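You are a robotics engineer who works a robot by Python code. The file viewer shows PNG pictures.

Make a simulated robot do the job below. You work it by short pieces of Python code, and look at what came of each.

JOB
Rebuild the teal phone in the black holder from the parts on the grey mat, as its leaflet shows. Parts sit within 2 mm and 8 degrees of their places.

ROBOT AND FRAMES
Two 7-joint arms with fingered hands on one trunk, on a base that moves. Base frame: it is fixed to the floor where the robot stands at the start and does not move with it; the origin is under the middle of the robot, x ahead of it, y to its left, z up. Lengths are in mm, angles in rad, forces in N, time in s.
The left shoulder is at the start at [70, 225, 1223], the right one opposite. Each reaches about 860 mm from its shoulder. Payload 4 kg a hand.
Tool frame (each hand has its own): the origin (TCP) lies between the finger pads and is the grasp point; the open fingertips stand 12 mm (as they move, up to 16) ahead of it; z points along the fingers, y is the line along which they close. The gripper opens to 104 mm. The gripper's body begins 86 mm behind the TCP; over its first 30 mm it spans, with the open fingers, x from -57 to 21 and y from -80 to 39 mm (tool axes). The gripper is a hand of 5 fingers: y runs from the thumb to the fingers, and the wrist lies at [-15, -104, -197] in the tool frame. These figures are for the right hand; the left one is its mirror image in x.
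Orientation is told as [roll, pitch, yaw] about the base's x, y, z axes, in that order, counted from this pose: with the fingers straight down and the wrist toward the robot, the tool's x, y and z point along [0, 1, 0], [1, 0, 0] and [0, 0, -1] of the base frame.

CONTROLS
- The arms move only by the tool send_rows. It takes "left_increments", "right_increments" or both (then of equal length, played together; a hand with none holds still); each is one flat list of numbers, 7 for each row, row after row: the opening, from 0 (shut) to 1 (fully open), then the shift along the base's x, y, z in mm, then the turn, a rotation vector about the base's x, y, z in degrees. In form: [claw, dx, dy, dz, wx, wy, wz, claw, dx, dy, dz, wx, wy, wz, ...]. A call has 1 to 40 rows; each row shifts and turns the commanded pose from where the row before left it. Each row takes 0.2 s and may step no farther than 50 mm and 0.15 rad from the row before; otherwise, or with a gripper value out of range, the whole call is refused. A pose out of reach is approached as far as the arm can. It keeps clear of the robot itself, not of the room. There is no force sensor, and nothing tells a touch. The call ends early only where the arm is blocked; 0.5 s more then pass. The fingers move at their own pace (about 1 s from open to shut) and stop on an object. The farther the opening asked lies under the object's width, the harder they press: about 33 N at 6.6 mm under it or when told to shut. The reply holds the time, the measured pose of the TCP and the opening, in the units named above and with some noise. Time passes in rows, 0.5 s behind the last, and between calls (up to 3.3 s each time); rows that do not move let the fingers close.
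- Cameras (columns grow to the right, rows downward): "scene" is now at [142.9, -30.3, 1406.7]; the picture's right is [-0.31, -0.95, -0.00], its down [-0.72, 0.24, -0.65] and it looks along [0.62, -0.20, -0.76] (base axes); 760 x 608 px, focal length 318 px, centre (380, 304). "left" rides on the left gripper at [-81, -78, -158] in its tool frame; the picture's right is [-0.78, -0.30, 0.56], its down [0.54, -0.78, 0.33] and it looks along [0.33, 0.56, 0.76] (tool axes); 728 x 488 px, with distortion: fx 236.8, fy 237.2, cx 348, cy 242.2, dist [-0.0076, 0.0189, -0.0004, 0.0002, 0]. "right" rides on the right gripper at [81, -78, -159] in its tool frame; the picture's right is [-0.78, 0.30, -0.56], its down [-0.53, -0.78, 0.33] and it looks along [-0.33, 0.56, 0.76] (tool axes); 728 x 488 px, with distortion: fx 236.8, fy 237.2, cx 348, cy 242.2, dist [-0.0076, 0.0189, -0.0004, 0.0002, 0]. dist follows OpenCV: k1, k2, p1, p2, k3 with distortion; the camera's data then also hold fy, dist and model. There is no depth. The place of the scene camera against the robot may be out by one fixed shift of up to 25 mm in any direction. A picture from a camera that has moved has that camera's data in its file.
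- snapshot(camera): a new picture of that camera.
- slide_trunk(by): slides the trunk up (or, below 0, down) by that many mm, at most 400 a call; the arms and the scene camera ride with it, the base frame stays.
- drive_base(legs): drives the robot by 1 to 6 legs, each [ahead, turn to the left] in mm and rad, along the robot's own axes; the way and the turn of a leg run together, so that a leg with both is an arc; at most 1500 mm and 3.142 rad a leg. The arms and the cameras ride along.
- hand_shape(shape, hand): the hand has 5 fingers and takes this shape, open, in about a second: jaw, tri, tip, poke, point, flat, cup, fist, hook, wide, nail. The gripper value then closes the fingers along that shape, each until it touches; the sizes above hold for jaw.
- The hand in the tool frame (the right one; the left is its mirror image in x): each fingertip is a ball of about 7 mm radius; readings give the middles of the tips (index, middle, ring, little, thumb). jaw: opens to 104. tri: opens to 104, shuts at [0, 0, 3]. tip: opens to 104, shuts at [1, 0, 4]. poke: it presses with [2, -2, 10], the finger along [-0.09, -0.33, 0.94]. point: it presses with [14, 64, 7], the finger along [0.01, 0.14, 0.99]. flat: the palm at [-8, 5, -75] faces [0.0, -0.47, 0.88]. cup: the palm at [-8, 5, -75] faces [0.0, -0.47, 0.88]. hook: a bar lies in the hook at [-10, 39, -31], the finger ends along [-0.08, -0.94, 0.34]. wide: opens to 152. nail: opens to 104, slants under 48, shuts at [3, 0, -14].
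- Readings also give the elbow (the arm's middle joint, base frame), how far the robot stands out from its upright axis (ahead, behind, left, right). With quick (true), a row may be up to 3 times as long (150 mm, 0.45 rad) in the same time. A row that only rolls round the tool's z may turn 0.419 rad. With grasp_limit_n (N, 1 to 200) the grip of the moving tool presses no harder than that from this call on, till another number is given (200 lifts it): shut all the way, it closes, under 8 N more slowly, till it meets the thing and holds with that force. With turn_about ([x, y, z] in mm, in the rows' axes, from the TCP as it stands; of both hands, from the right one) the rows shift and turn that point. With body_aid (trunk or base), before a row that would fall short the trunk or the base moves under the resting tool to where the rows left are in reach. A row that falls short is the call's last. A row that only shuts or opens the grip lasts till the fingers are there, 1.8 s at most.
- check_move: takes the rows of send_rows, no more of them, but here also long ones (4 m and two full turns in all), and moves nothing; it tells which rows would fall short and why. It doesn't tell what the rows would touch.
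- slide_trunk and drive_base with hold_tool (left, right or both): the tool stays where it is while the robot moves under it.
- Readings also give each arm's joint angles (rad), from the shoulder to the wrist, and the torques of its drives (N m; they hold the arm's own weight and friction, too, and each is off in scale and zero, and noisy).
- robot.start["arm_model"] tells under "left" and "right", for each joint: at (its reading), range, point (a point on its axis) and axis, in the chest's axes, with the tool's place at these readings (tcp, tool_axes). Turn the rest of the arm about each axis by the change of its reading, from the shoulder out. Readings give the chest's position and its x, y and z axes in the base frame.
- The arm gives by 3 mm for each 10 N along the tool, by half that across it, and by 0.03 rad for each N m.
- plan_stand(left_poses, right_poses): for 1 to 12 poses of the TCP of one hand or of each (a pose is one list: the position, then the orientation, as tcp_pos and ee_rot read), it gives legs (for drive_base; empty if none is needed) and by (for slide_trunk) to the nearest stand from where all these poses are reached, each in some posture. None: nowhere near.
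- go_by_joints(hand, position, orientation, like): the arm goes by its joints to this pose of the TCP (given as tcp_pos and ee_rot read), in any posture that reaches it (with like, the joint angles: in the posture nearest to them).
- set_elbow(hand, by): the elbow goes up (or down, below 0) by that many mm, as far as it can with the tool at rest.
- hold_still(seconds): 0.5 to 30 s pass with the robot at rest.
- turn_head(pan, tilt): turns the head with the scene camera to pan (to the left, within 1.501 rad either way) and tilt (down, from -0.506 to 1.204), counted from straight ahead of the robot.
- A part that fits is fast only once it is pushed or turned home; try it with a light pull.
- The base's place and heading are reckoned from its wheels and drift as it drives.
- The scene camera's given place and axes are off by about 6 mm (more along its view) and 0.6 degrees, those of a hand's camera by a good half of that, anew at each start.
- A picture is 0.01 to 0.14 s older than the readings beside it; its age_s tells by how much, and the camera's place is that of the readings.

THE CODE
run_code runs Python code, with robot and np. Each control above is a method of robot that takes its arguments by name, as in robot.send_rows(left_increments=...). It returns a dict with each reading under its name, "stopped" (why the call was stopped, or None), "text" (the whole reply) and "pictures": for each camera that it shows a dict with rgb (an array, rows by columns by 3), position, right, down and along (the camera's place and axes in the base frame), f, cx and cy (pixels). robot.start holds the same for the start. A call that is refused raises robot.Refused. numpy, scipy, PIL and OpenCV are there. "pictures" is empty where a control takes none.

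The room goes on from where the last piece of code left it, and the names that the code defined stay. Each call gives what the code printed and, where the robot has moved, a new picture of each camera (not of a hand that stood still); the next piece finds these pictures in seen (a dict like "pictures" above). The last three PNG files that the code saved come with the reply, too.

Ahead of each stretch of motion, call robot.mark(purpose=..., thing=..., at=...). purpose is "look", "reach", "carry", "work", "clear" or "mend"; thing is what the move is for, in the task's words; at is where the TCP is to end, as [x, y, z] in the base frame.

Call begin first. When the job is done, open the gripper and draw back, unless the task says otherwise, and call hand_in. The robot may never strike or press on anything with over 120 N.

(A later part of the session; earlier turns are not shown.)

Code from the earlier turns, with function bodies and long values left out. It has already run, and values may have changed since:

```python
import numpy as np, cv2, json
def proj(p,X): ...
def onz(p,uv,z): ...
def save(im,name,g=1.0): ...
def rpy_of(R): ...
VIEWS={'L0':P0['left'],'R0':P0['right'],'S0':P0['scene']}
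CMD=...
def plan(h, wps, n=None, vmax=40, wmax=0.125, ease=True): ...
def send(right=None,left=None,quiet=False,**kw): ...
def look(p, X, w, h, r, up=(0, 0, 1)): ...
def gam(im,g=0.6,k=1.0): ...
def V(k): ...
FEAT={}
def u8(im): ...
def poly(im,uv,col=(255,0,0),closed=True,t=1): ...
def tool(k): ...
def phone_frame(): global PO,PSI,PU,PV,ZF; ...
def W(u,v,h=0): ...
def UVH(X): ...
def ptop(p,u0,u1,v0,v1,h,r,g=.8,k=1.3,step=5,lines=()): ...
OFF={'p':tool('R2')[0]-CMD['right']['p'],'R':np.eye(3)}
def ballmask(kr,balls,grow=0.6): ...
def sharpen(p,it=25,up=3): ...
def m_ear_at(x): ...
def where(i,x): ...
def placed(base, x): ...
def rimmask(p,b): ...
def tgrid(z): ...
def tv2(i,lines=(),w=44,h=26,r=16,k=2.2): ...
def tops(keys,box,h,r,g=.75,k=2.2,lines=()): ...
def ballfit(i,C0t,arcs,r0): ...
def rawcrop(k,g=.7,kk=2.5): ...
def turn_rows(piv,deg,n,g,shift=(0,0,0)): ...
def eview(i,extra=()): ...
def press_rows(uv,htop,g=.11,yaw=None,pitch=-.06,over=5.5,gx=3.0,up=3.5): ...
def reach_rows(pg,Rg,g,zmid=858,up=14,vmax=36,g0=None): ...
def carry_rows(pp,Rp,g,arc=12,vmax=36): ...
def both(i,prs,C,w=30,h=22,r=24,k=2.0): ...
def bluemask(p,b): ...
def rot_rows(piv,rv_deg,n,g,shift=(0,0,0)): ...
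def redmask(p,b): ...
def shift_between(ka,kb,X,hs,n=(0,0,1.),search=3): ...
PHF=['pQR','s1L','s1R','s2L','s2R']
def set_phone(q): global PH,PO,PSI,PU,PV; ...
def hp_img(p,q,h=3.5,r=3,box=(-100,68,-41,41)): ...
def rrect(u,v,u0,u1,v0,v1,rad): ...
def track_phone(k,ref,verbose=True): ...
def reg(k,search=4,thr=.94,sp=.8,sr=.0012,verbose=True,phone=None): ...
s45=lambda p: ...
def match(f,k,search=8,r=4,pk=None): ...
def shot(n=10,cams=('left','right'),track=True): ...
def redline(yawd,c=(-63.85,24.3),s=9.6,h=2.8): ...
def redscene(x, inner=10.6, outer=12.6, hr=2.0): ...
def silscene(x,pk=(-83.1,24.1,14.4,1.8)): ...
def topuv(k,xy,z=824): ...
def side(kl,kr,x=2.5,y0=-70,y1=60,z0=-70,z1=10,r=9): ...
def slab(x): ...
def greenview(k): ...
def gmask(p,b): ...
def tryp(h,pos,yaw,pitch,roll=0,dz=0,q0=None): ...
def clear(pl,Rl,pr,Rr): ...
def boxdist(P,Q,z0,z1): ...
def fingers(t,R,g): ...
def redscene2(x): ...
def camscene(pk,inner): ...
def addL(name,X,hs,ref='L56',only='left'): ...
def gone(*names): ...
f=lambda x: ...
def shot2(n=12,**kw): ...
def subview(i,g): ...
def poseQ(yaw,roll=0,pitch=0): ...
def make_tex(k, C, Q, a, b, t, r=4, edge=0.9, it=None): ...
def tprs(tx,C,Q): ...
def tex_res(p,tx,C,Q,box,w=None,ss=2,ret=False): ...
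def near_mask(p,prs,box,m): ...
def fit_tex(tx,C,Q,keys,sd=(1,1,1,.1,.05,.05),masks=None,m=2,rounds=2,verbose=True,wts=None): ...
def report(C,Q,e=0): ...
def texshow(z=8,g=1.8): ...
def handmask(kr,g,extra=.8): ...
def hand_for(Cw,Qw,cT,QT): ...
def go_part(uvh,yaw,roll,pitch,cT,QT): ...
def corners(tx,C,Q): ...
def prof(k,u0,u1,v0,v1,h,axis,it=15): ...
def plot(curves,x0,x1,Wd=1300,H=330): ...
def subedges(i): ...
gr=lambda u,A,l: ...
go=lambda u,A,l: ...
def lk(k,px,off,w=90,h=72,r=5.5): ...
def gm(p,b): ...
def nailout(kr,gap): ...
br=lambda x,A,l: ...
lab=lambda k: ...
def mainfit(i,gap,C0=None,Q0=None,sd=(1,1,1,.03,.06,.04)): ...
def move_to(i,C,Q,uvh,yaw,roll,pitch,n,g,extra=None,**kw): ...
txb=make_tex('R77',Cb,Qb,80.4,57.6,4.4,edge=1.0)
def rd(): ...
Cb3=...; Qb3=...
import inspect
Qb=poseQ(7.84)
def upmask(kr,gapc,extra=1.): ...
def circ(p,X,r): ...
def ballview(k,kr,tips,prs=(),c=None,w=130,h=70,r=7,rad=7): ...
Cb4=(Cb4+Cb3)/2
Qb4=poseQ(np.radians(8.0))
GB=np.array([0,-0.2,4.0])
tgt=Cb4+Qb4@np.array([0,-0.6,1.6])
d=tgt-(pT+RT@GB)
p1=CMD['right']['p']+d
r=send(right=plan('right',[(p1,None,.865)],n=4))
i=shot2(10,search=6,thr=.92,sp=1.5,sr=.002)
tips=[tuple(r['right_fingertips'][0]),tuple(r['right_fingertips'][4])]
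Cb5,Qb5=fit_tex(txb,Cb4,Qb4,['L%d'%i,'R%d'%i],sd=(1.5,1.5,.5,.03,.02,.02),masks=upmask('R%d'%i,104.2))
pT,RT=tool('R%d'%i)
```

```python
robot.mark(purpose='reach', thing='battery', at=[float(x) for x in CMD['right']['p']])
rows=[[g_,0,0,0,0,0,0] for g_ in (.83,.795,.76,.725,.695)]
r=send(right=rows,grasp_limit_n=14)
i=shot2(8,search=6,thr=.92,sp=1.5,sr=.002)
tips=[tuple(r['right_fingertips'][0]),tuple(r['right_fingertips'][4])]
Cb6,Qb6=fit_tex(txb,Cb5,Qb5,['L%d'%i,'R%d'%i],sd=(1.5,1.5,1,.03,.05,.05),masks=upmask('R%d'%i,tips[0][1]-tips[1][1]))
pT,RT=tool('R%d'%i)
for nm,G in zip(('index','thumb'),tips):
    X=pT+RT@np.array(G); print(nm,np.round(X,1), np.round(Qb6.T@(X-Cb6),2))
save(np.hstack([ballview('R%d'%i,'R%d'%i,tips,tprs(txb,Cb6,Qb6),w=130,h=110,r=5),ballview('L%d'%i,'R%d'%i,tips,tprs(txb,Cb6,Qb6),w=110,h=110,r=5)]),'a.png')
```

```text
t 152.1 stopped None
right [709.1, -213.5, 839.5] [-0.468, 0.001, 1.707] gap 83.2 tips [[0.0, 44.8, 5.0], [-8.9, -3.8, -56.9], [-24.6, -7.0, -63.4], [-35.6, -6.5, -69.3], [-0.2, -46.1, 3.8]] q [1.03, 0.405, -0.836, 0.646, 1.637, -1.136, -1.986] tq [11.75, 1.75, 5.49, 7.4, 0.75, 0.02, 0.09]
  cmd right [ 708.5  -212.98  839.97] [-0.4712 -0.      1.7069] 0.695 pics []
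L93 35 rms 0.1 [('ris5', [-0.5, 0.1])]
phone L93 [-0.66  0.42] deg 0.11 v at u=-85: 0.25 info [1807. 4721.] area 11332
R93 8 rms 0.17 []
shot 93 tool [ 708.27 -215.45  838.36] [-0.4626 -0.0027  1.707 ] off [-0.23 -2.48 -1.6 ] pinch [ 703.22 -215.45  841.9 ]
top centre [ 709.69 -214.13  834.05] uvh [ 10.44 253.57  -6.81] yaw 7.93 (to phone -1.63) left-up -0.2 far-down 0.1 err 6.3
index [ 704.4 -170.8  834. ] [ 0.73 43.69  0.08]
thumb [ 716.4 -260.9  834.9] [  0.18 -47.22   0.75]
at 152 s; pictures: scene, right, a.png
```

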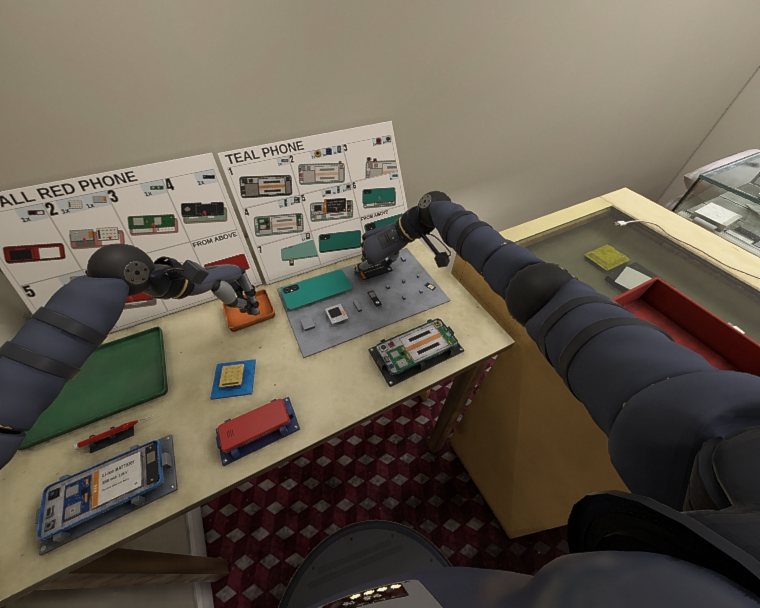

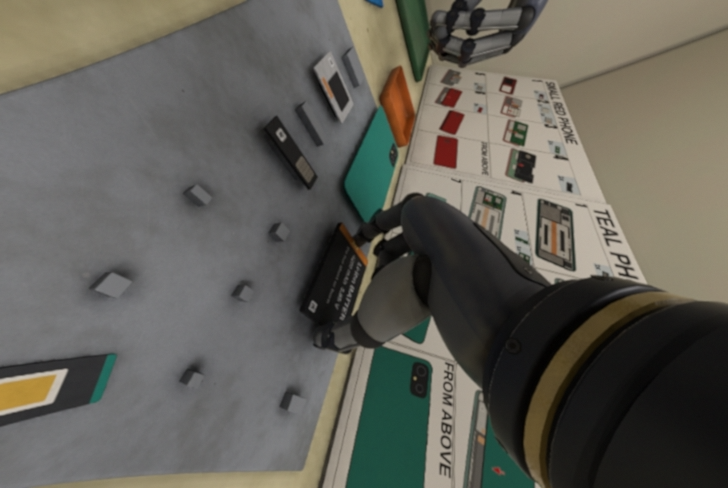

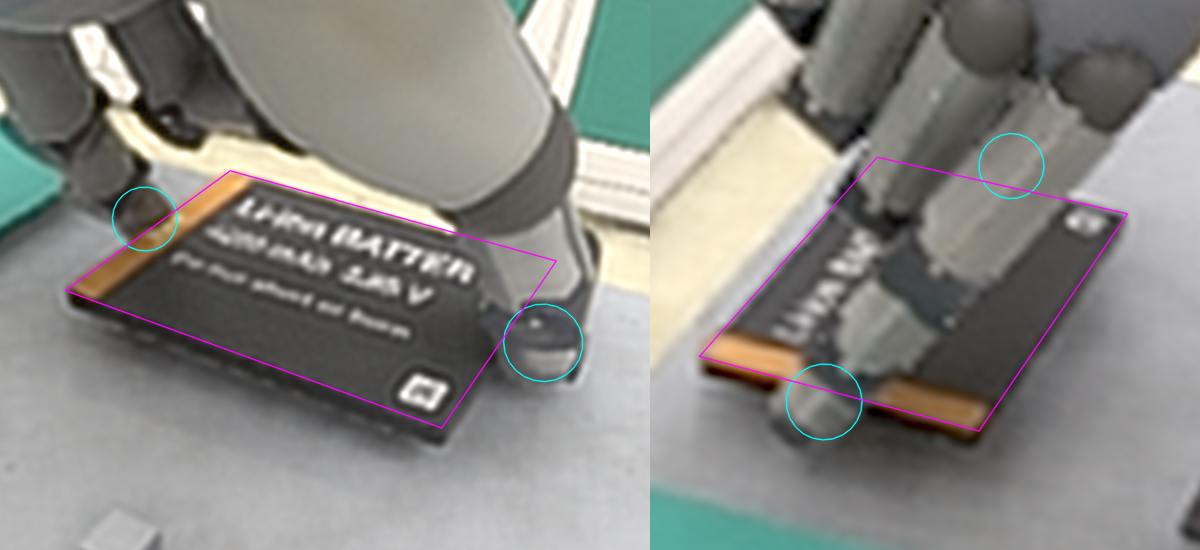

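```python
p1=CMD['right']['p']+[0,0,13]
robot.mark(purpose='carry', thing='battery', at=[float(x) for x in p1])
r=send(right=plan('right',[(p1,None,.695)],n=4))
i=shot2(8,search=6,thr=.92,sp=1.5,sr=.002)
tips=[tuple(r['right_fingertips'][0]),tuple(r['right_fingertips'][4])]
Cb7,Qb7=fit_tex(txb,Cb6+[0,0,12.5],Qb6,['L%d'%i,'R%d'%i],sd=(1.5,1.5,1.5,.03,.08,.08),masks=upmask('R%d'%i,tips[0][1]-tips[1][1]))
pT,RT=tool('R%d'%i)
for nm,G in zip(('index','thumb'),tips):
    X=pT+RT@np.array(G); print(nm,np.round(X,1), np.round(Qb7.T@(X-Cb7),2))
cT=RT.T@(Cb7-pT); QT=RT.T@Qb7; print(cT)
save(np.hstack([ballview('R%d'%i,'R%d'%i,tips,tprs(txb,Cb7,Qb7),w=130,h=110,r=5),ballview('L%d'%i,'R%d'%i,tips,tprs(txb,Cb7,Qb7),w=110,h=110,r=5)]),'a.png')
save(tops(['L%d'%i],(-110,80,-50,50),1.2,6),'b.png')
print(W(0,0,0)); print({k:(np.round(UVH(v['X']),1),v.get('only'),v['static']) for k,v in FEAT.items() if v['static'] and abs(UVH(v['X'])[1])<80})
```

```text
t 153.3 stopped None
right [709.1, -214.0, 854.2] [-0.468, 0.001, 1.705] gap 83.1 tips [[0.0, 44.8, 5.0], [-9.0, -3.6, -59.4], [-24.7, -3.1, -66.5], [-37.1, -6.7, -70.5], [-0.2, -46.1, 3.8]] q [1.033, 0.426, -0.836, 0.695, 1.628, -1.147, -1.946] tq [12.01, 2.33, 6.5, 6.93, 0.77, 0.02, 0.06]
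  cmd right [ 708.5  -212.98  852.97] [-0.4712 -0.      1.7069] 0.695 pics []
L94 34 rms 0.09 [('ris5', [-0.5, 0.2])]
phone L94 [-0.63  0.42] deg 0.11 v at u=-85: 0.26 info [1810. 4641.] area 11366
R94 8 rms 0.16 []
shot 94 tool [ 708.16 -215.72  851.19] [-0.462  -0.0027  1.7064] off [-0.34 -2.74 -1.77] pinch [ 703.11 -215.71  854.74]
top centre [ 709.78 -214.07  846.83] uvh [ 10.34 253.65   5.96] yaw 8.03 (to phone -1.52) left-up -0.0 far-down 0.1 err 7.6
index [ 704.3 -171.   846.8] [6.000e-01 4.339e+01 4.000e-02]
thumb [ 716.2 -261.1  847.8] [ -0.18 -47.51   0.91]
[0.31310916 1.40496751 4.72868005]
[ 457.92431248 -245.97572893  840.86271617]
{'hs1_2': (array([-100.6,   41.2,  -16.4]), 'left', True), 'hs2_2': (array([-100.2,  -42.9,  -16.4]), 'left', True), 'spot1_2': (array([-115.5,  -14.3,  -20.9]), 'left', True), 'spot2_2': (array([-301.9,   58.3,  -20.9]), 'left', True), 'spot4_2': (array([174.4,  37.7, -20.9]), 'left', True), 'bl2': (array([-346.3,   58.4,  -17.9]), 'left', True), 'rs1': (array([-291.6,   13.8,  -16.9]), 'left', True), 'sp6': (array([-302.5,   58.3,  -20.9]), 'left', True)}
at 153 s; pictures: scene, right, a.png, b.png
```

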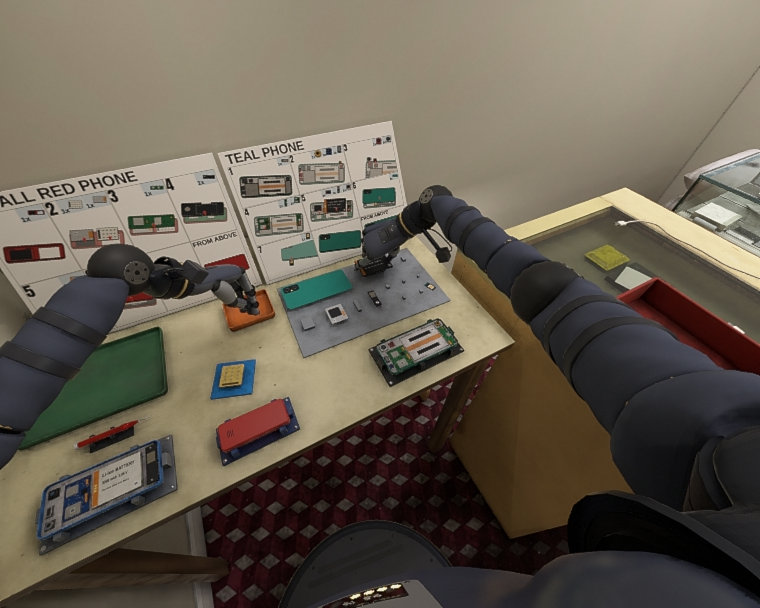

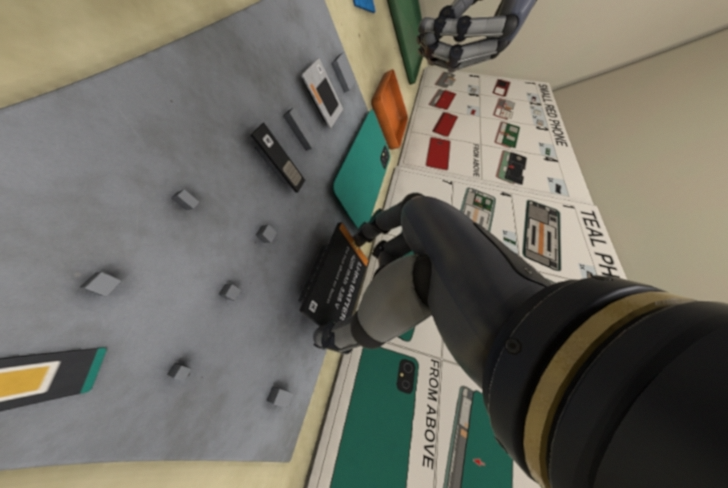

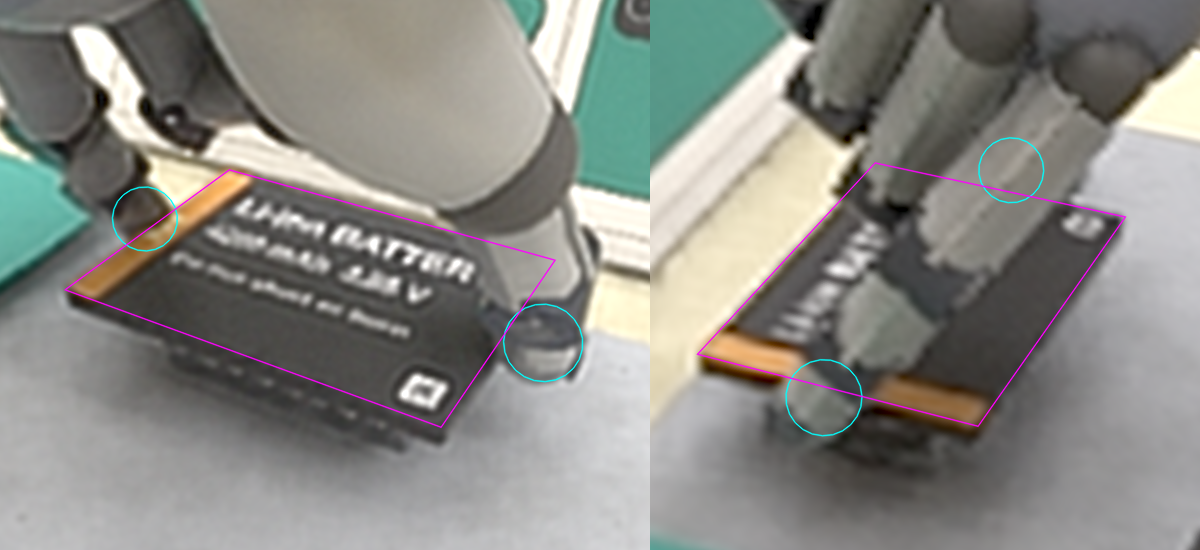

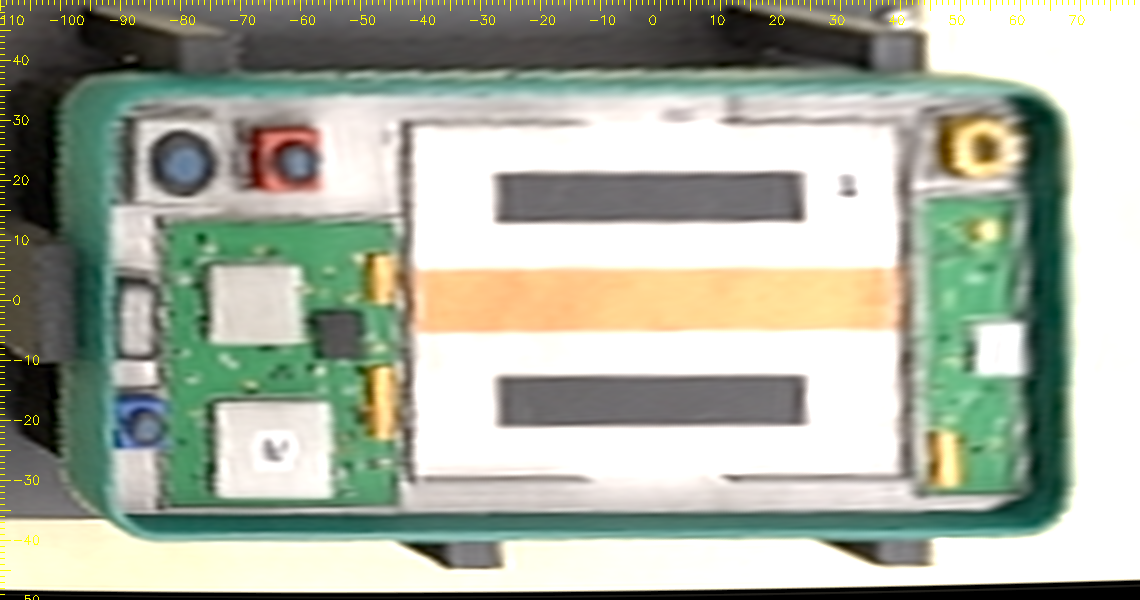

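```python
gb=.695
OFFs=dict(OFF); OFF['p']=np.array([0.4,-2.4,-0.9])
p2,R2=go_part((0,0,4.4+10),0,0,0,cT,QT); print(p2, rpy_of(R2))
c=CMD['right']['p']
rows=plan('right',[(c+[-25,-2,16],None,gb),(p2+[25,4,16],R2,gb),(p2+[2,0,6],R2,gb),(p2,R2,gb)],vmax=26)
print(len(rows)); print(robot.check_move(right_increments=[float(v) for v in rows.ravel()])['text'][:600])
print(np.round(c+np.cumsum(rows[:,1:4],0),1))
```

```text
[ 455.9427947  -245.27227843  860.52767978] [-4.72831757e-01 -2.87180174e-04  1.73350772e+00]
19
every row is in reach
right fingertips at the last pose, as now bent (base frame): [[451.0, -201.0, 857.0], [438.0, -252.0, 918.0], [449.0, -251.0, 931.0], [457.0, -251.0, 941.0], [465.0, -291.0, 857.0]]
[[ 705.3 -213.2  855.9]
 [ 700.5 -213.5  860.3]
 [ 693.8 -214.1  865.2]
 [ 684.9 -214.9  868.7]
 [ 672.8 -216.   870.1]
 [ 656.7 -217.7  871.4]
 [ 636.9 -220.1  872.6]
 [ 614.1 -222.9  873.7]
 [ 589.5 -226.   874.6]
 [ 564.4 -229.3  875.3]
 [ 540.2 -232.6  875.8]
 [ 518.2 -235.7  876.2]
 [ 499.4 -238.4  876.4]
 [ 484.6 -240.7  876.5]
 [ 473.  -242.7  875.4]
 [ 463.7 -244.4  871.5]
 [ 458.5 -245.2  867.3]
 [ 456.6 -245.3  863.7]
 [ 455.9 -245.3  860.5]]
at 153 s; pictures: scene
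```

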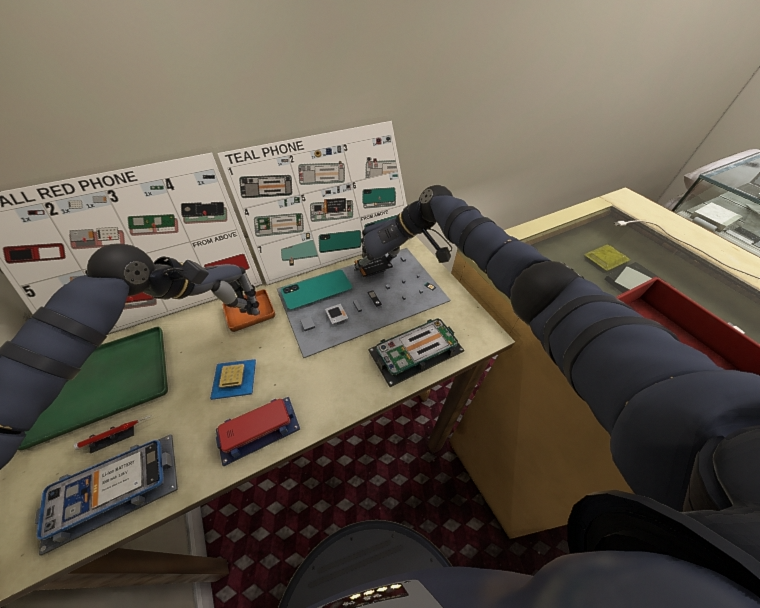

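```python
robot.mark(purpose='carry', thing='battery', at=[float(x) for x in p2])
r=send(right=rows)
i=shot2(10,search=6,thr=.92,sp=1.5,sr=.002)
tips=[tuple(r['right_fingertips'][0]),tuple(r['right_fingertips'][4])]
pT,RT=tool('R%d'%i)
Cb8,Qb8=fit_tex(txb,pT+RT@cT,RT@QT,['L%d'%i,'R%d'%i],sd=(1.5,1.5,1.5,.03,.08,.08),masks=upmask('R%d'%i,tips[0][1]-tips[1][1]))
print('pred',UVH(pT+RT@cT))
save(np.hstack([ballview('R%d'%i,'R%d'%i,tips,tprs(txb,Cb8,Qb8),w=150,h=110,r=5),ballview('L%d'%i,'R%d'%i,tips,tprs(txb,Cb8,Qb8),w=110,h=110,r=5)]),'a.png')
```

```text
t 157.4 stopped None
right [456.3, -246.1, 861.1] [-0.47, -0.001, 1.736] gap 83.1 tips [[0.0, 44.8, 5.0], [-9.0, -3.6, -59.4], [-24.7, -3.1, -66.5], [-37.1, -6.7, -70.5], [-0.2, -46.1, 3.8]] q [0.44, 1.183, -0.805, 1.927, 1.686, -0.791, -1.546] tq [4.68, 8.25, 9.37, 4.94, 0.42, 0.4, 0.04]
  cmd right [ 455.94 -245.27  860.53] [-4.7280e-01 -3.0000e-04  1.7335e+00] 0.695 pics []
L95 35 rms 0.08 []
phone L95 [-0.67  0.36] deg 0.07 v at u=-85: 0.26 info [ 699. 1604.] area 3528
R95 4 rms 0.05 []
shot 95 tool [ 455.45 -247.18  858.95] [-0.4655 -0.0033  1.7367] off [-0.49 -1.9  -1.58] pinch [ 450.39 -247.33  862.47]
top centre [ 456.79 -245.97  854.92] uvh [-0.15 -1.06 14.06] yaw 9.64 (to phone 0.12) left-up -0.1 far-down -0.6 err 7.4
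pred [-0.60208001 -0.74069371 13.72284214]
at 157 s; pictures: scene, right, a.png
```

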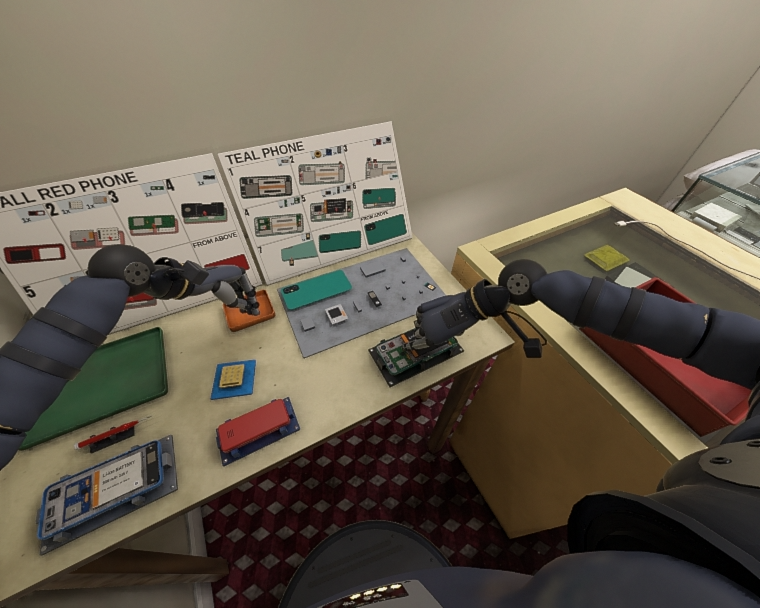

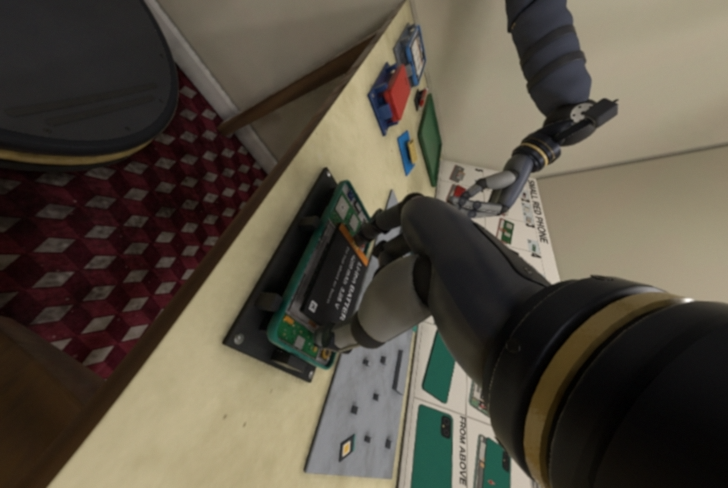

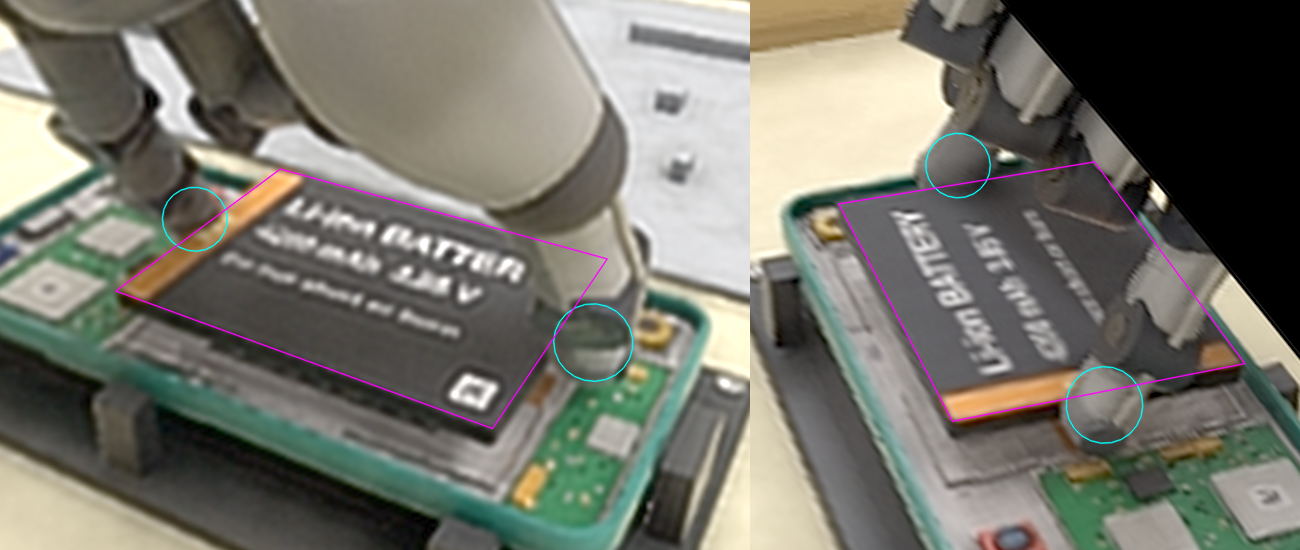

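```python
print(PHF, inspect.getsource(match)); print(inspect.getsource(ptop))
im=np.vstack([tops(['L94'],(-105,75,-48,48),1.2,6),tops(['R95'],(-105,75,-48,48),1.2,6)])
save(im,'a.png')
print([ (n,f.get('only')) for n,f in FEAT.items() if f['static']])
```

```text
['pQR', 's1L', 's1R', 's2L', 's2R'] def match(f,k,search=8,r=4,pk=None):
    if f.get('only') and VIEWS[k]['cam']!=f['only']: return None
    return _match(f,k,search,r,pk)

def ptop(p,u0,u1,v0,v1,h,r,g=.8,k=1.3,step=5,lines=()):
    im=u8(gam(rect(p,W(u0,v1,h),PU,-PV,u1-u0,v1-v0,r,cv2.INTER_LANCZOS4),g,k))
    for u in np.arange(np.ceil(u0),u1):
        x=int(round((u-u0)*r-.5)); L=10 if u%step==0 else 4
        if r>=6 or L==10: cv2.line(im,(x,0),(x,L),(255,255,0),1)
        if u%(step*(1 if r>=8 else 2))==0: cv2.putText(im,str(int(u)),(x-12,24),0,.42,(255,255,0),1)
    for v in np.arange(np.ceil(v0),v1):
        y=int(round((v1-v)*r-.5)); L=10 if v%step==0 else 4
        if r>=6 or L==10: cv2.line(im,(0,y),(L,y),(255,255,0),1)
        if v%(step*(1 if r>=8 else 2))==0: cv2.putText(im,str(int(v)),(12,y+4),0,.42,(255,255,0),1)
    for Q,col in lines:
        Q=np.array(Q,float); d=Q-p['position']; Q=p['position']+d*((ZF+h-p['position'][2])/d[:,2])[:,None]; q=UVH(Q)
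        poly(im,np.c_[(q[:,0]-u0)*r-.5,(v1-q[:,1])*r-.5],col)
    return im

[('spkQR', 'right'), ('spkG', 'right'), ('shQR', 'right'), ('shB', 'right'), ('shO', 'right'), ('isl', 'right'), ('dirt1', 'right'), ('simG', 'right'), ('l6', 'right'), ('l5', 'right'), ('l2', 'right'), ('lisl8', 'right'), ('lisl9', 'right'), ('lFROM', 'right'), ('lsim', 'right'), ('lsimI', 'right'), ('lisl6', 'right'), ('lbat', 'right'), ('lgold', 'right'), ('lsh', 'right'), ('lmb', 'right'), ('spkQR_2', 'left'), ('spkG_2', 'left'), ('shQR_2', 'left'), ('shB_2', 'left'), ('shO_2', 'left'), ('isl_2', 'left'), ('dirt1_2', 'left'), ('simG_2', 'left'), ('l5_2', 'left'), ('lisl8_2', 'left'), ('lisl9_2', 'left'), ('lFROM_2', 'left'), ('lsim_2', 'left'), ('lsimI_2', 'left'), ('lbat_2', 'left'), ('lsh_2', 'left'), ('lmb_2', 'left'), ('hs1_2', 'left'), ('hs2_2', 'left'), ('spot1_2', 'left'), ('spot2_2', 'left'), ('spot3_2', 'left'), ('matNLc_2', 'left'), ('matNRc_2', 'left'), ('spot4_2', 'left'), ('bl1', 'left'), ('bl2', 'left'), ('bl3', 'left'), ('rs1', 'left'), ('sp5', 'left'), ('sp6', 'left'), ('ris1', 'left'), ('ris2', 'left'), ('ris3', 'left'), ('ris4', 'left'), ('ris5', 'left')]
at 157 s; pictures: a.png
```

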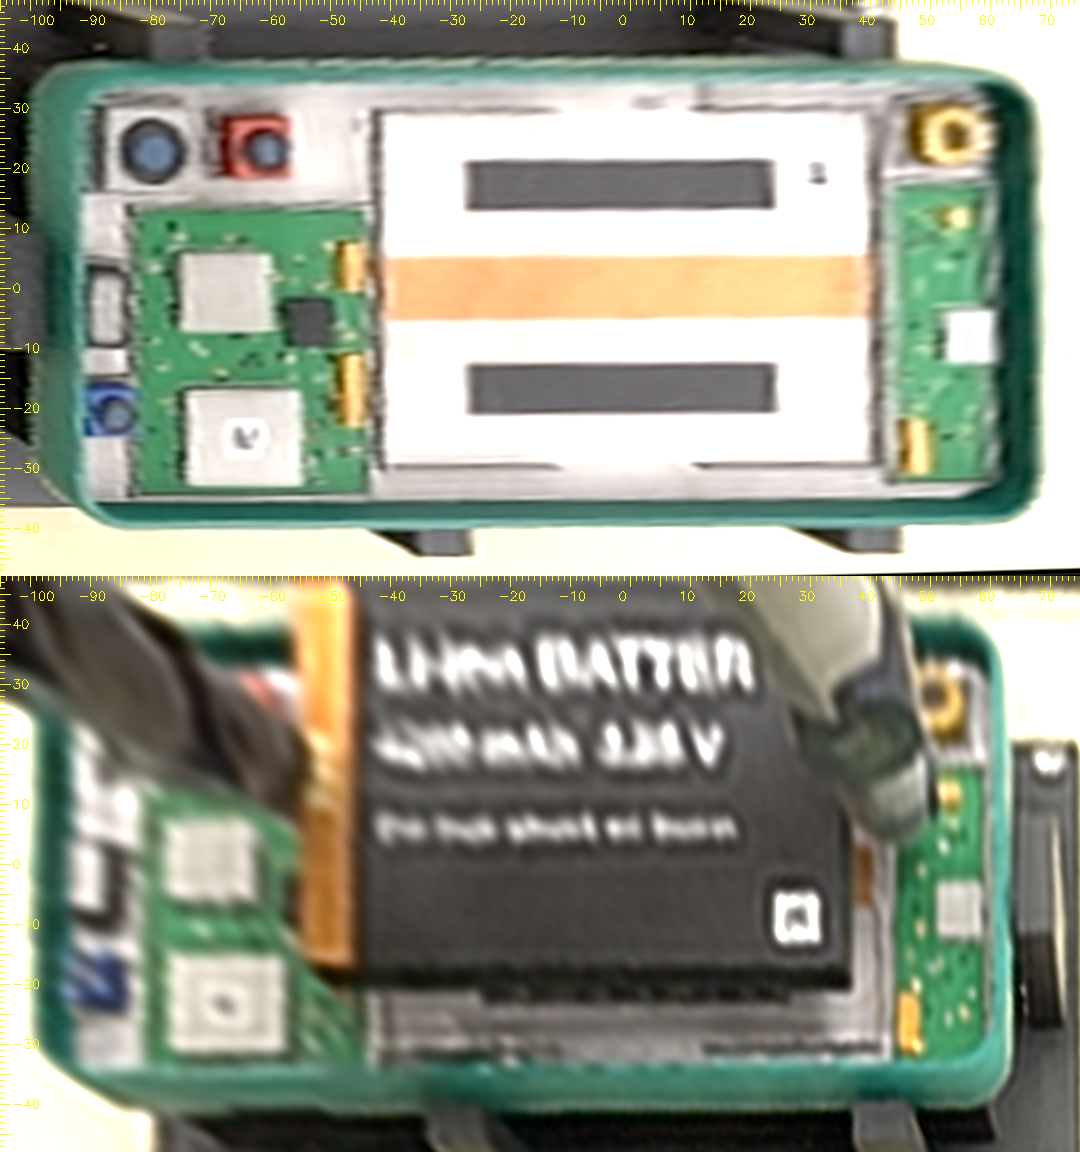

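```python
robot.mark(purpose='carry', thing='battery', at=[float(x) for x in W(0,0,14)])
Cm=(Cb8*2+(pT+RT@cT))/3
r=move_to(i,Cm,Qb8,(0,0.9,11.6),0,0,10,5,gb)
i=shot2(10,search=6,thr=.92,sp=1.5,sr=.002)
tips=[tuple(r['right_fingertips'][0]),tuple(r['right_fingertips'][4])]
pT,RT=tool('R%d'%i)
Cb9,Qb9=fit_tex(txb,pT+RT@cT,RT@QT,['L%d'%i,'R%d'%i],sd=(1.5,1.5,1.5,.03,.08,.08),masks=upmask('R%d'%i,tips[0][1]-tips[1][1]))
print('pred',UVH(pT+RT@cT))
print(np.round(UVH(corners(txb,Cb9,Qb9)),2) if 'corners' in globals() else '')
save(np.hstack([ballview('R%d'%i,'R%d'%i,tips,tprs(txb,Cb9,Qb9),w=130,h=100,r=5.5),ballview('L%d'%i,'R%d'%i,tips,tprs(txb,Cb9,Qb9),w=100,h=100,r=5.5)]),'a.png')
```

```text
t 158.8 stopped None
right [458.7, -246.0, 858.1] [-0.286, 0.0, 1.732] gap 83.3 tips [[0.0, 44.8, 5.0], [-9.0, -3.6, -59.4], [-24.7, -3.1, -66.5], [-37.1, -6.7, -70.5], [-1.9, -46.0, 4.2]] q [0.562, 1.094, -0.838, 1.824, 1.691, -1.016, -1.429] tq [5.77, 7.33, 9.14, 5.1, 0.51, 0.15, 0.09]
  cmd right [ 458.59 -245.14  858.41] [-2.8860e-01 -6.0000e-04  1.7313e+00] 0.695 pics []
L96 35 rms 0.09 []
phone L96 [-0.68  0.34] deg 0.06 v at u=-85: 0.26 info [ 772. 1726.] area 3407
R96 1 rms 0.0 []
shot 96 tool [ 457.9  -247.72  857.3 ] [-2.8270e-01  1.7000e-03  1.7311e+00] off [-0.69 -2.58 -1.1 ] pinch [ 453.55 -247.71  861.68]
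top centre [ 459.66 -246.39  852.82] uvh [ 0.75  1.72 11.96] yaw 9.98 (to phone 0.48) left-up -0.4 far-down 9.2 err 9.4
pred [ 0.3735194   0.79002516 11.80819663]
bottom corners (near-left, near-right, far-right, far-left): [[-39.18, -27.79, 11.94], [41.22, -27.03, 12.52], [40.74, 29.83, 3.29], [-39.65, 29.06, 2.72]]
Traceback (most recent call last):
  File "code170", line 9, in <module>
    print(np.round(UVH(corners(txb,Cb9,Qb9)),2) if 'corners' in globals() else '')
                   ~~~^^^^^^^^^^^^^^^^^^^^^^
  File "code18", line 9, in UVH
    def UVH(X): X=np.array(X)-PO; return np.array([X@PU,X@PV,X[...,2]]).T
                  ~~~~~~~~~~~^~~
TypeError: unsupported operand type(s) for -: 'NoneType' and 'float'
at 159 s; pictures: scene, right
```

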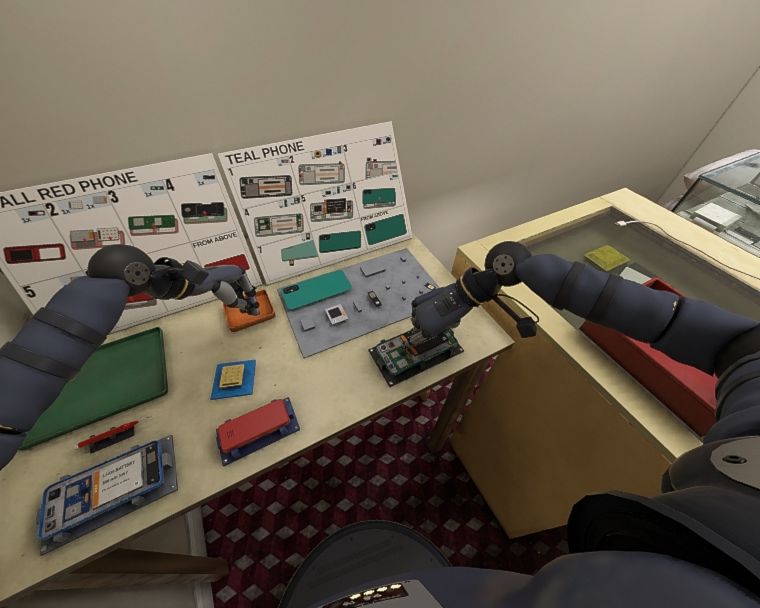

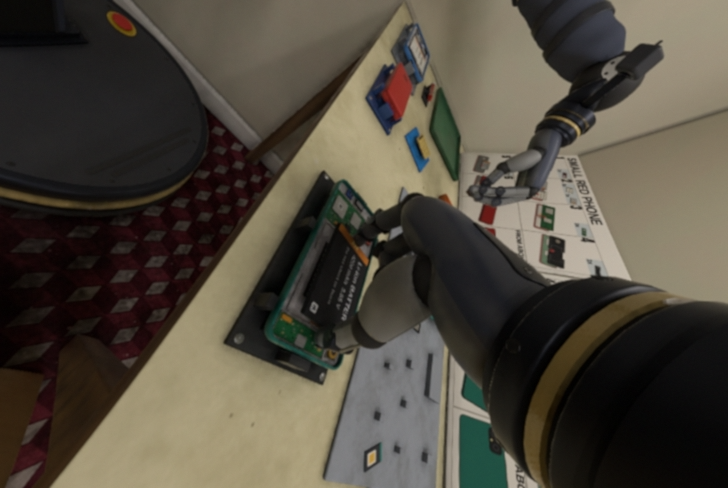

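```python
def addR(name,uv,z,hs,ref):
    X=onz(V(ref),np.array([uv],float),z)[0] if np.ndim(onz(V(ref),np.array([uv],float),z))>1 else onz(V(ref),np.array([uv],float),z)
    FEAT[name]=dict(ref=ref,X=np.array(X,float),hs=hs,n=np.array([0,0,1.]),obs={ref:proj(V(ref),X)[0],'x':None},q={},static=True,only='right'); print(name,np.round(UVH(X),1))
save(np.hstack([ballview('R%d'%i,'R%d'%i,tips,tprs(txb,Cb9,Qb9),w=130,h=100,r=5.5),ballview('L%d'%i,'R%d'%i,tips,tprs(txb,Cb9,Qb9),w=100,h=100,r=5.5)]),'a.png')
im=cv2.resize(u8(gam(V('R95')['rgb'][150:470,200:400],.7,1.3)),None,fx=3,fy=3,interpolation=cv2.INTER_CUBIC); save(im,'b.png')
```

```text
at 159 s; pictures: a.png, b.png
```

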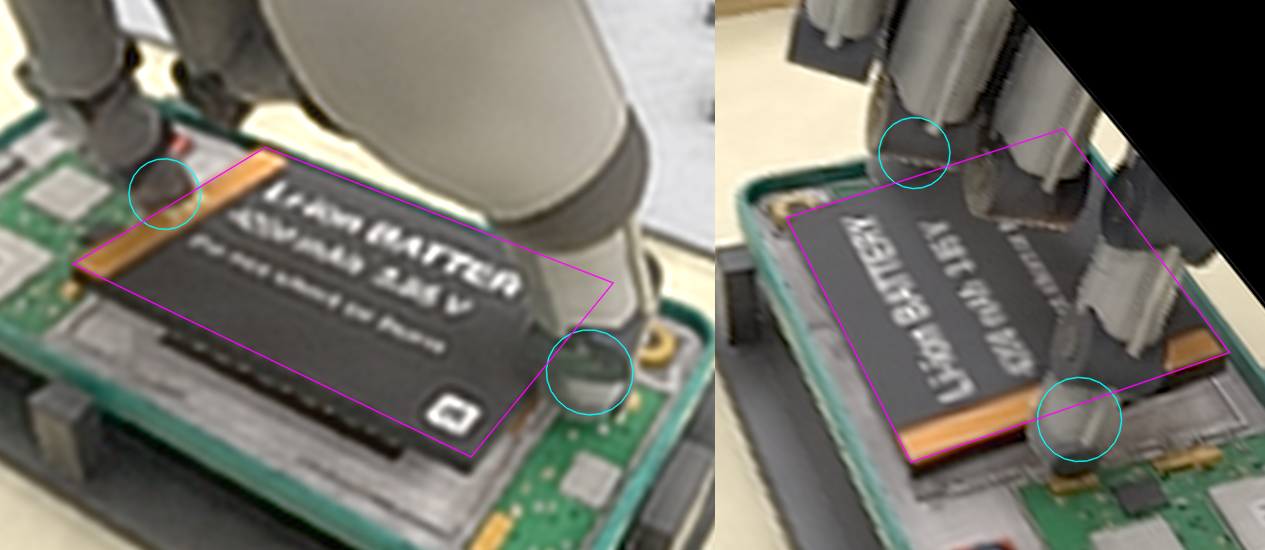

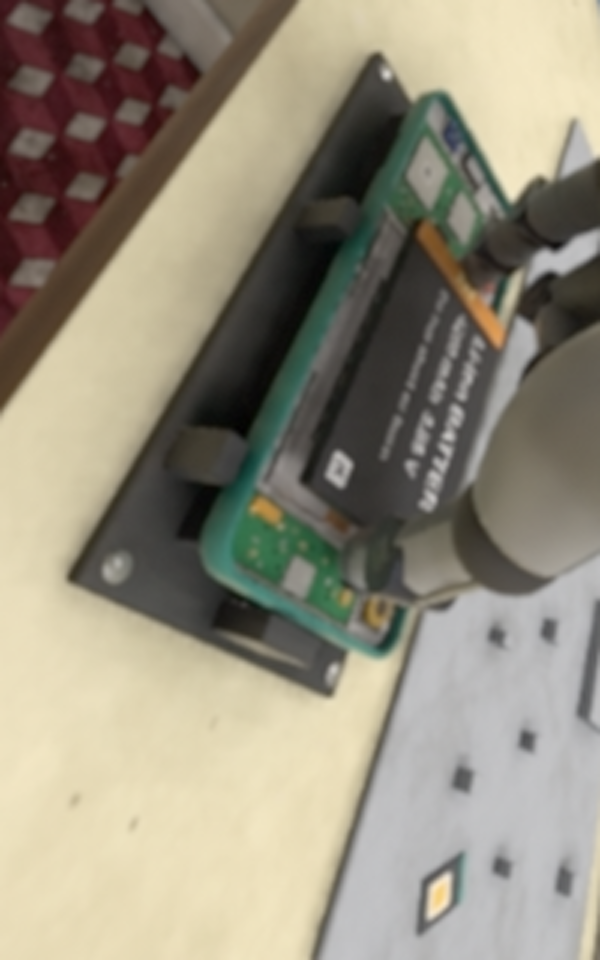

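```python
def cent(k,uv,rad=4,sign=1):
    p=V(k); x,y=int(round(uv[0])),int(round(uv[1])); I=p['rgb'][y-rad:y+rad+1,x-rad:x+rad+1].astype(float).mean(2)*sign; I=np.clip(I-np.median(I)-.25*(I.max()-np.median(I)),0,None)
    gy,gx=np.mgrid[-rad:rad+1,-rad:rad+1]; return np.array([x+(I*gx).sum()/I.sum(),y+(I*gy).sum()/I.sum()])
print(proj(V('R95'),FEAT['hs2_2']['X']), cent('R95',(328.5,175),3))
for nm,uv,h,sg,rad in(('hsNR',(239,339.5),-16.4,1,8),('hsNL',(328.5,175),-16.4,1,3),('hsFR',(310.7,374),-16.4,1,4),('tsA',(224.5,416.5),-20.9,-1,4),('tsB',(244.5,424.5),-20.9,-1,4)):
    c_=cent('R95',uv,rad,sg); print(nm,c_.round(1),UVH(onz(V('R95'),c_[None],ZF+h)).round(1))
print(UVH(FEAT['hs1_2']['X']),UVH(FEAT['hs2_2']['X']))
# can QR by triangulation of the two cameras
save(np.hstack([tops(['L94'],(-80,-50,-40,-10),2.5,14,.9,1.2),tops(['R95'],(-80,-50,-40,-10),2.5,14,.9,1.2),tops(['R96'],(-80,-50,-40,-10),2.5,14,.9,1.2)]),'a.png')
save(np.hstack([tops(['L94'],(38,68,-40,0),2.2,14,.9,1.2),tops(['R95'],(38,68,-40,0),2.2,14,.9,1.2),tops(['R96'],(38,68,-40,0),2.2,14,.9,1.2)]),'b.png')
```

```text
[[329.03648827 173.39145357]] [329.00993191 173.69915632]
hsNR [237.5 339.6] [[ 68.8 -42.6 -16.4]]
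hsNL [329.  173.7] [[-99.9 -42.7 -16.4]]
hsFR [313.9 375.5] [[ 67.7  45.6 -16.4]]
tsA [224.6 416.2] [[107.1 -20.4 -20.9]]
tsB [244.  424.2] [[109.1  -2.7 -20.9]]
[-100.61197767   41.19987834  -16.36271617] [-100.16111224  -42.90163541  -16.36271617]
at 159 s; pictures: a.png, b.png
```

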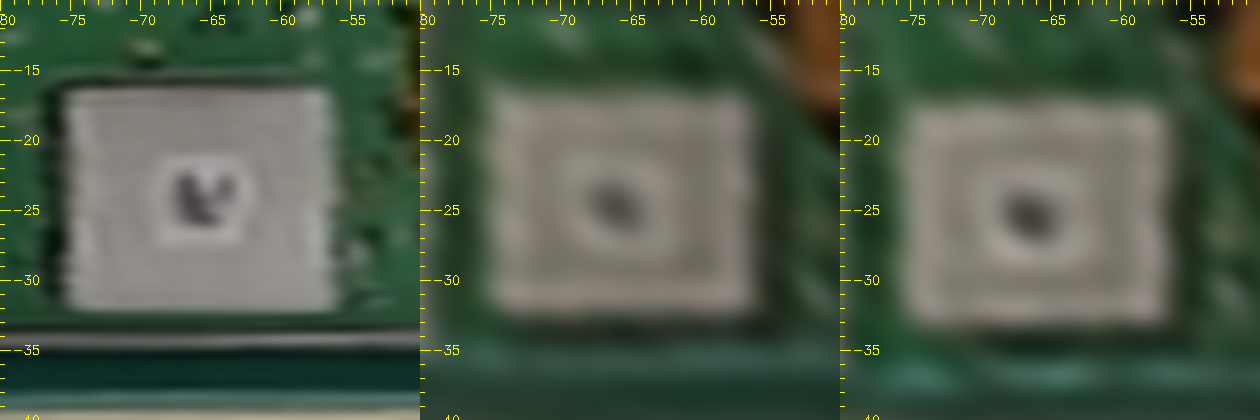

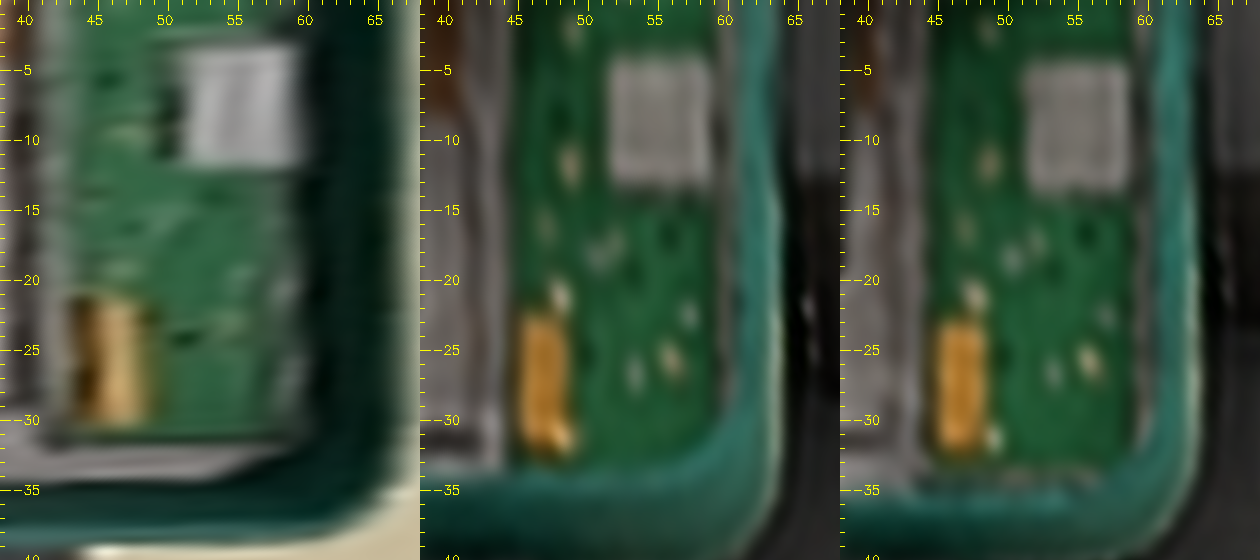

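```python
def addRX(name,X,hs,ref,corr=(0,0)):
    X=np.array(X,float); FEAT[name]=dict(ref=ref,X=X+PU*corr[0]+PV*corr[1],hs=hs,n=np.array([0,0,1.]),obs={ref:proj(V(ref),X)[0],'x':None},q={},static=True,only='right')
addRX('hsNR',W(68.8,-42.6,-16.4),4.5,'R95',(0,.4)); addRX('hsNL',W(-99.9,-42.7,-16.4),4.5,'R95',(-.1,0))
addRX('tsA',W(107.1,-20.4,-20.9),5,'R95',(0,.4)); addRX('tsB',W(109.1,-2.7,-20.9),5,'R95',(0,.4))
addRX('canQ',W(-65.7,-24.5,2.5),9,'R95',(0.1,.3)); addRX('subG',W(47.5,-26.5,2.2),4.5,'R95',(0,.6)); addRX('usb',W(55,-8.6,2.5),5.5,'R95',(0,.6))
for k in('R95','R96'): reg(k,search=6,thr=.9,sp=1.5,sr=.002); print(tool(k)[0]-VIEWS[k]['cmd']['p'])
Cb8,Qb8=fit_tex(txb,Cb8,Qb8,['L95','R95'],sd=(1.5,1.5,1.5,.03,.08,.08),masks=upmask('R95',90.9))
p95,R95_=tool('R95'); print('cT',R95_.T@(Cb8-p95),cT)
Cb9,Qb9=fit_tex(txb,Cb9,Qb9,['L96','R96'],sd=(1.5,1.5,1.5,.03,.08,.08),masks=upmask('R96',90.9)); corners(txb,Cb9,Qb9)
pT,RT=tool('R96'); print('cT',RT.T@(Cb9-pT))
save(texshow(4),'a.png')
```

```text
R95 11 rms 0.11 []
[-0.12686768 -1.85367469 -1.53026153]
R96 8 rms 0.24 [('hsNR', [0.5, 0.1])]
[ 0.26870213 -2.48879259 -1.45066497]
top centre [ 456.94 -245.96  855.07] uvh [-0.13 -0.89 14.21] yaw 9.70 (to phone 0.20) left-up -0.1 far-down -0.4 err 7.1
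cT [0.60158085 0.9524988  4.09609906] [0.31310916 1.40496751 4.72868005]
top centre [ 459.97 -246.49  852.97] uvh [ 0.89  2.01 12.11] yaw 10.12 (to phone 0.62) left-up -0.6 far-down 9.5 err 8.5
bottom corners (near-left, near-right, far-right, far-left): [[-38.95, -27.62, 12.11], [41.44, -26.62, 12.9], [40.83, 30.19, 3.42], [-39.56, 29.19, 2.64]]
cT [-0.11089777  0.94733037  4.18204055]
at 159 s; pictures: a.png
```

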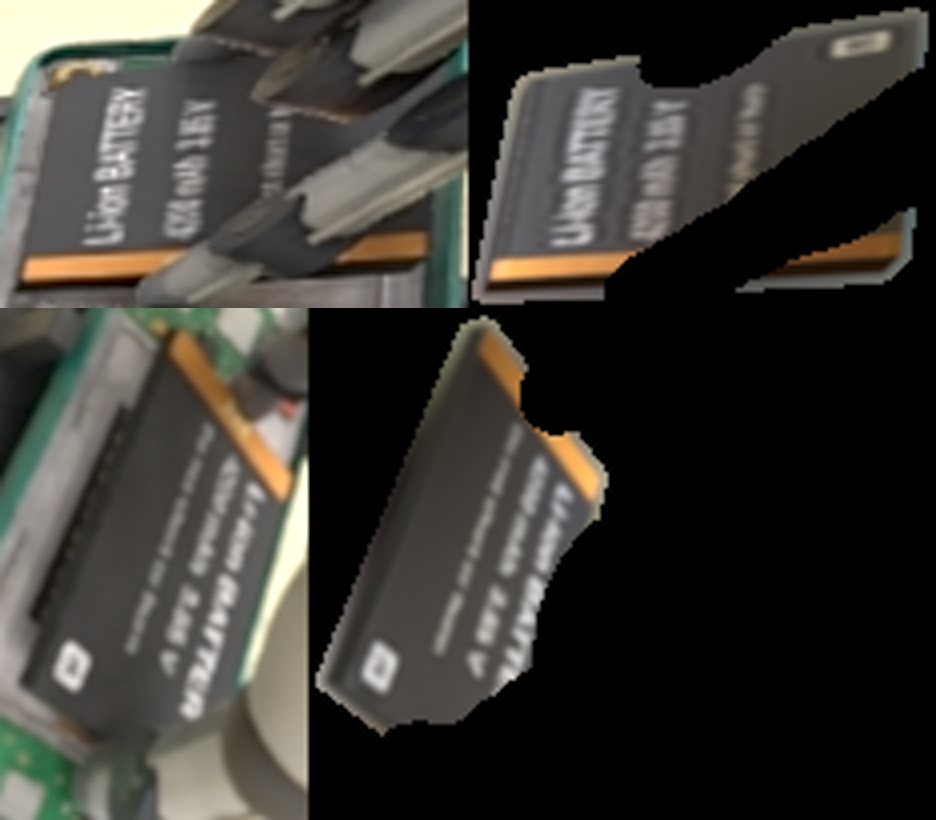

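```python
r=move_to(96,Cb9,Qb9,(0,0.9,10.2),0,0,10.5,3,gb)
i=shot2(10,search=6,thr=.9,sp=1.5,sr=.002)
tips=[tuple(r['right_fingertips'][0]),tuple(r['right_fingertips'][4])]
p96,R96_=tool('R96'); cT=R96_.T@(Cb9-p96); QT=R96_.T@Qb9
pT,RT=tool('R%d'%i)
Cb10,Qb10=fit_tex(txb,pT+RT@cT,RT@QT,['L%d'%i,'R%d'%i],sd=(1.5,1.5,1.5,.03,.08,.08),masks=upmask('R%d'%i,tips[0][1]-tips[1][1])); corners(txb,Cb10,Qb10)
print('pred',UVH(pT+RT@cT))
save(np.hstack([ballview('R%d'%i,'R%d'%i,tips,tprs(txb,Cb10,Qb10),w=130,h=100,r=5.5),ballview('L%d'%i,'R%d'%i,tips,tprs(txb,Cb10,Qb10),w=100,h=100,r=5.5)]),'a.png')
```

```text
t 159.7 stopped None
right [457.3, -244.3, 857.0] [-0.271, -0.008, 1.722] gap 83.4 tips [[0.0, 44.8, 5.0], [-9.0, -3.6, -59.4], [-24.7, -3.1, -66.5], [-37.1, -6.7, -70.5], [0.3, -45.4, 3.8]] q [0.56, 1.091, -0.838, 1.82, 1.698, -1.018, -1.419] tq [5.22, 6.74, 7.79, 5.52, 0.42, 0.04, 0.1]
  cmd right [ 457.42 -244.46  856.51] [-0.2705 -0.01    1.7186] 0.695 pics []
L97 35 rms 0.1 []
phone L97 [-0.7  0.4] deg 0.09 v at u=-85: 0.26 info [ 692. 1487.] area 3187
R97 8 rms 0.26 []
shot 97 tool [ 457.24 -246.34  855.74] [-0.2686 -0.01    1.7211] off [-0.18 -1.88 -0.77] pinch [ 452.96 -246.32  860.18]
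top centre [ 457.87 -245.5   851.56] uvh [-0.41  0.05 10.7 ] yaw 8.89 (to phone -0.65) left-up 0.4 far-down 10.4 err 8.5
bottom corners (near-left, near-right, far-right, far-left): [[-40.96, -28.57, 11.83], [39.43, -29.57, 11.34], [40.07, 27.08, 0.91], [-40.32, 28.08, 1.41]]
pred [-0.65906931  0.51915416 10.88200441]
at 160 s; pictures: scene, a.png
```

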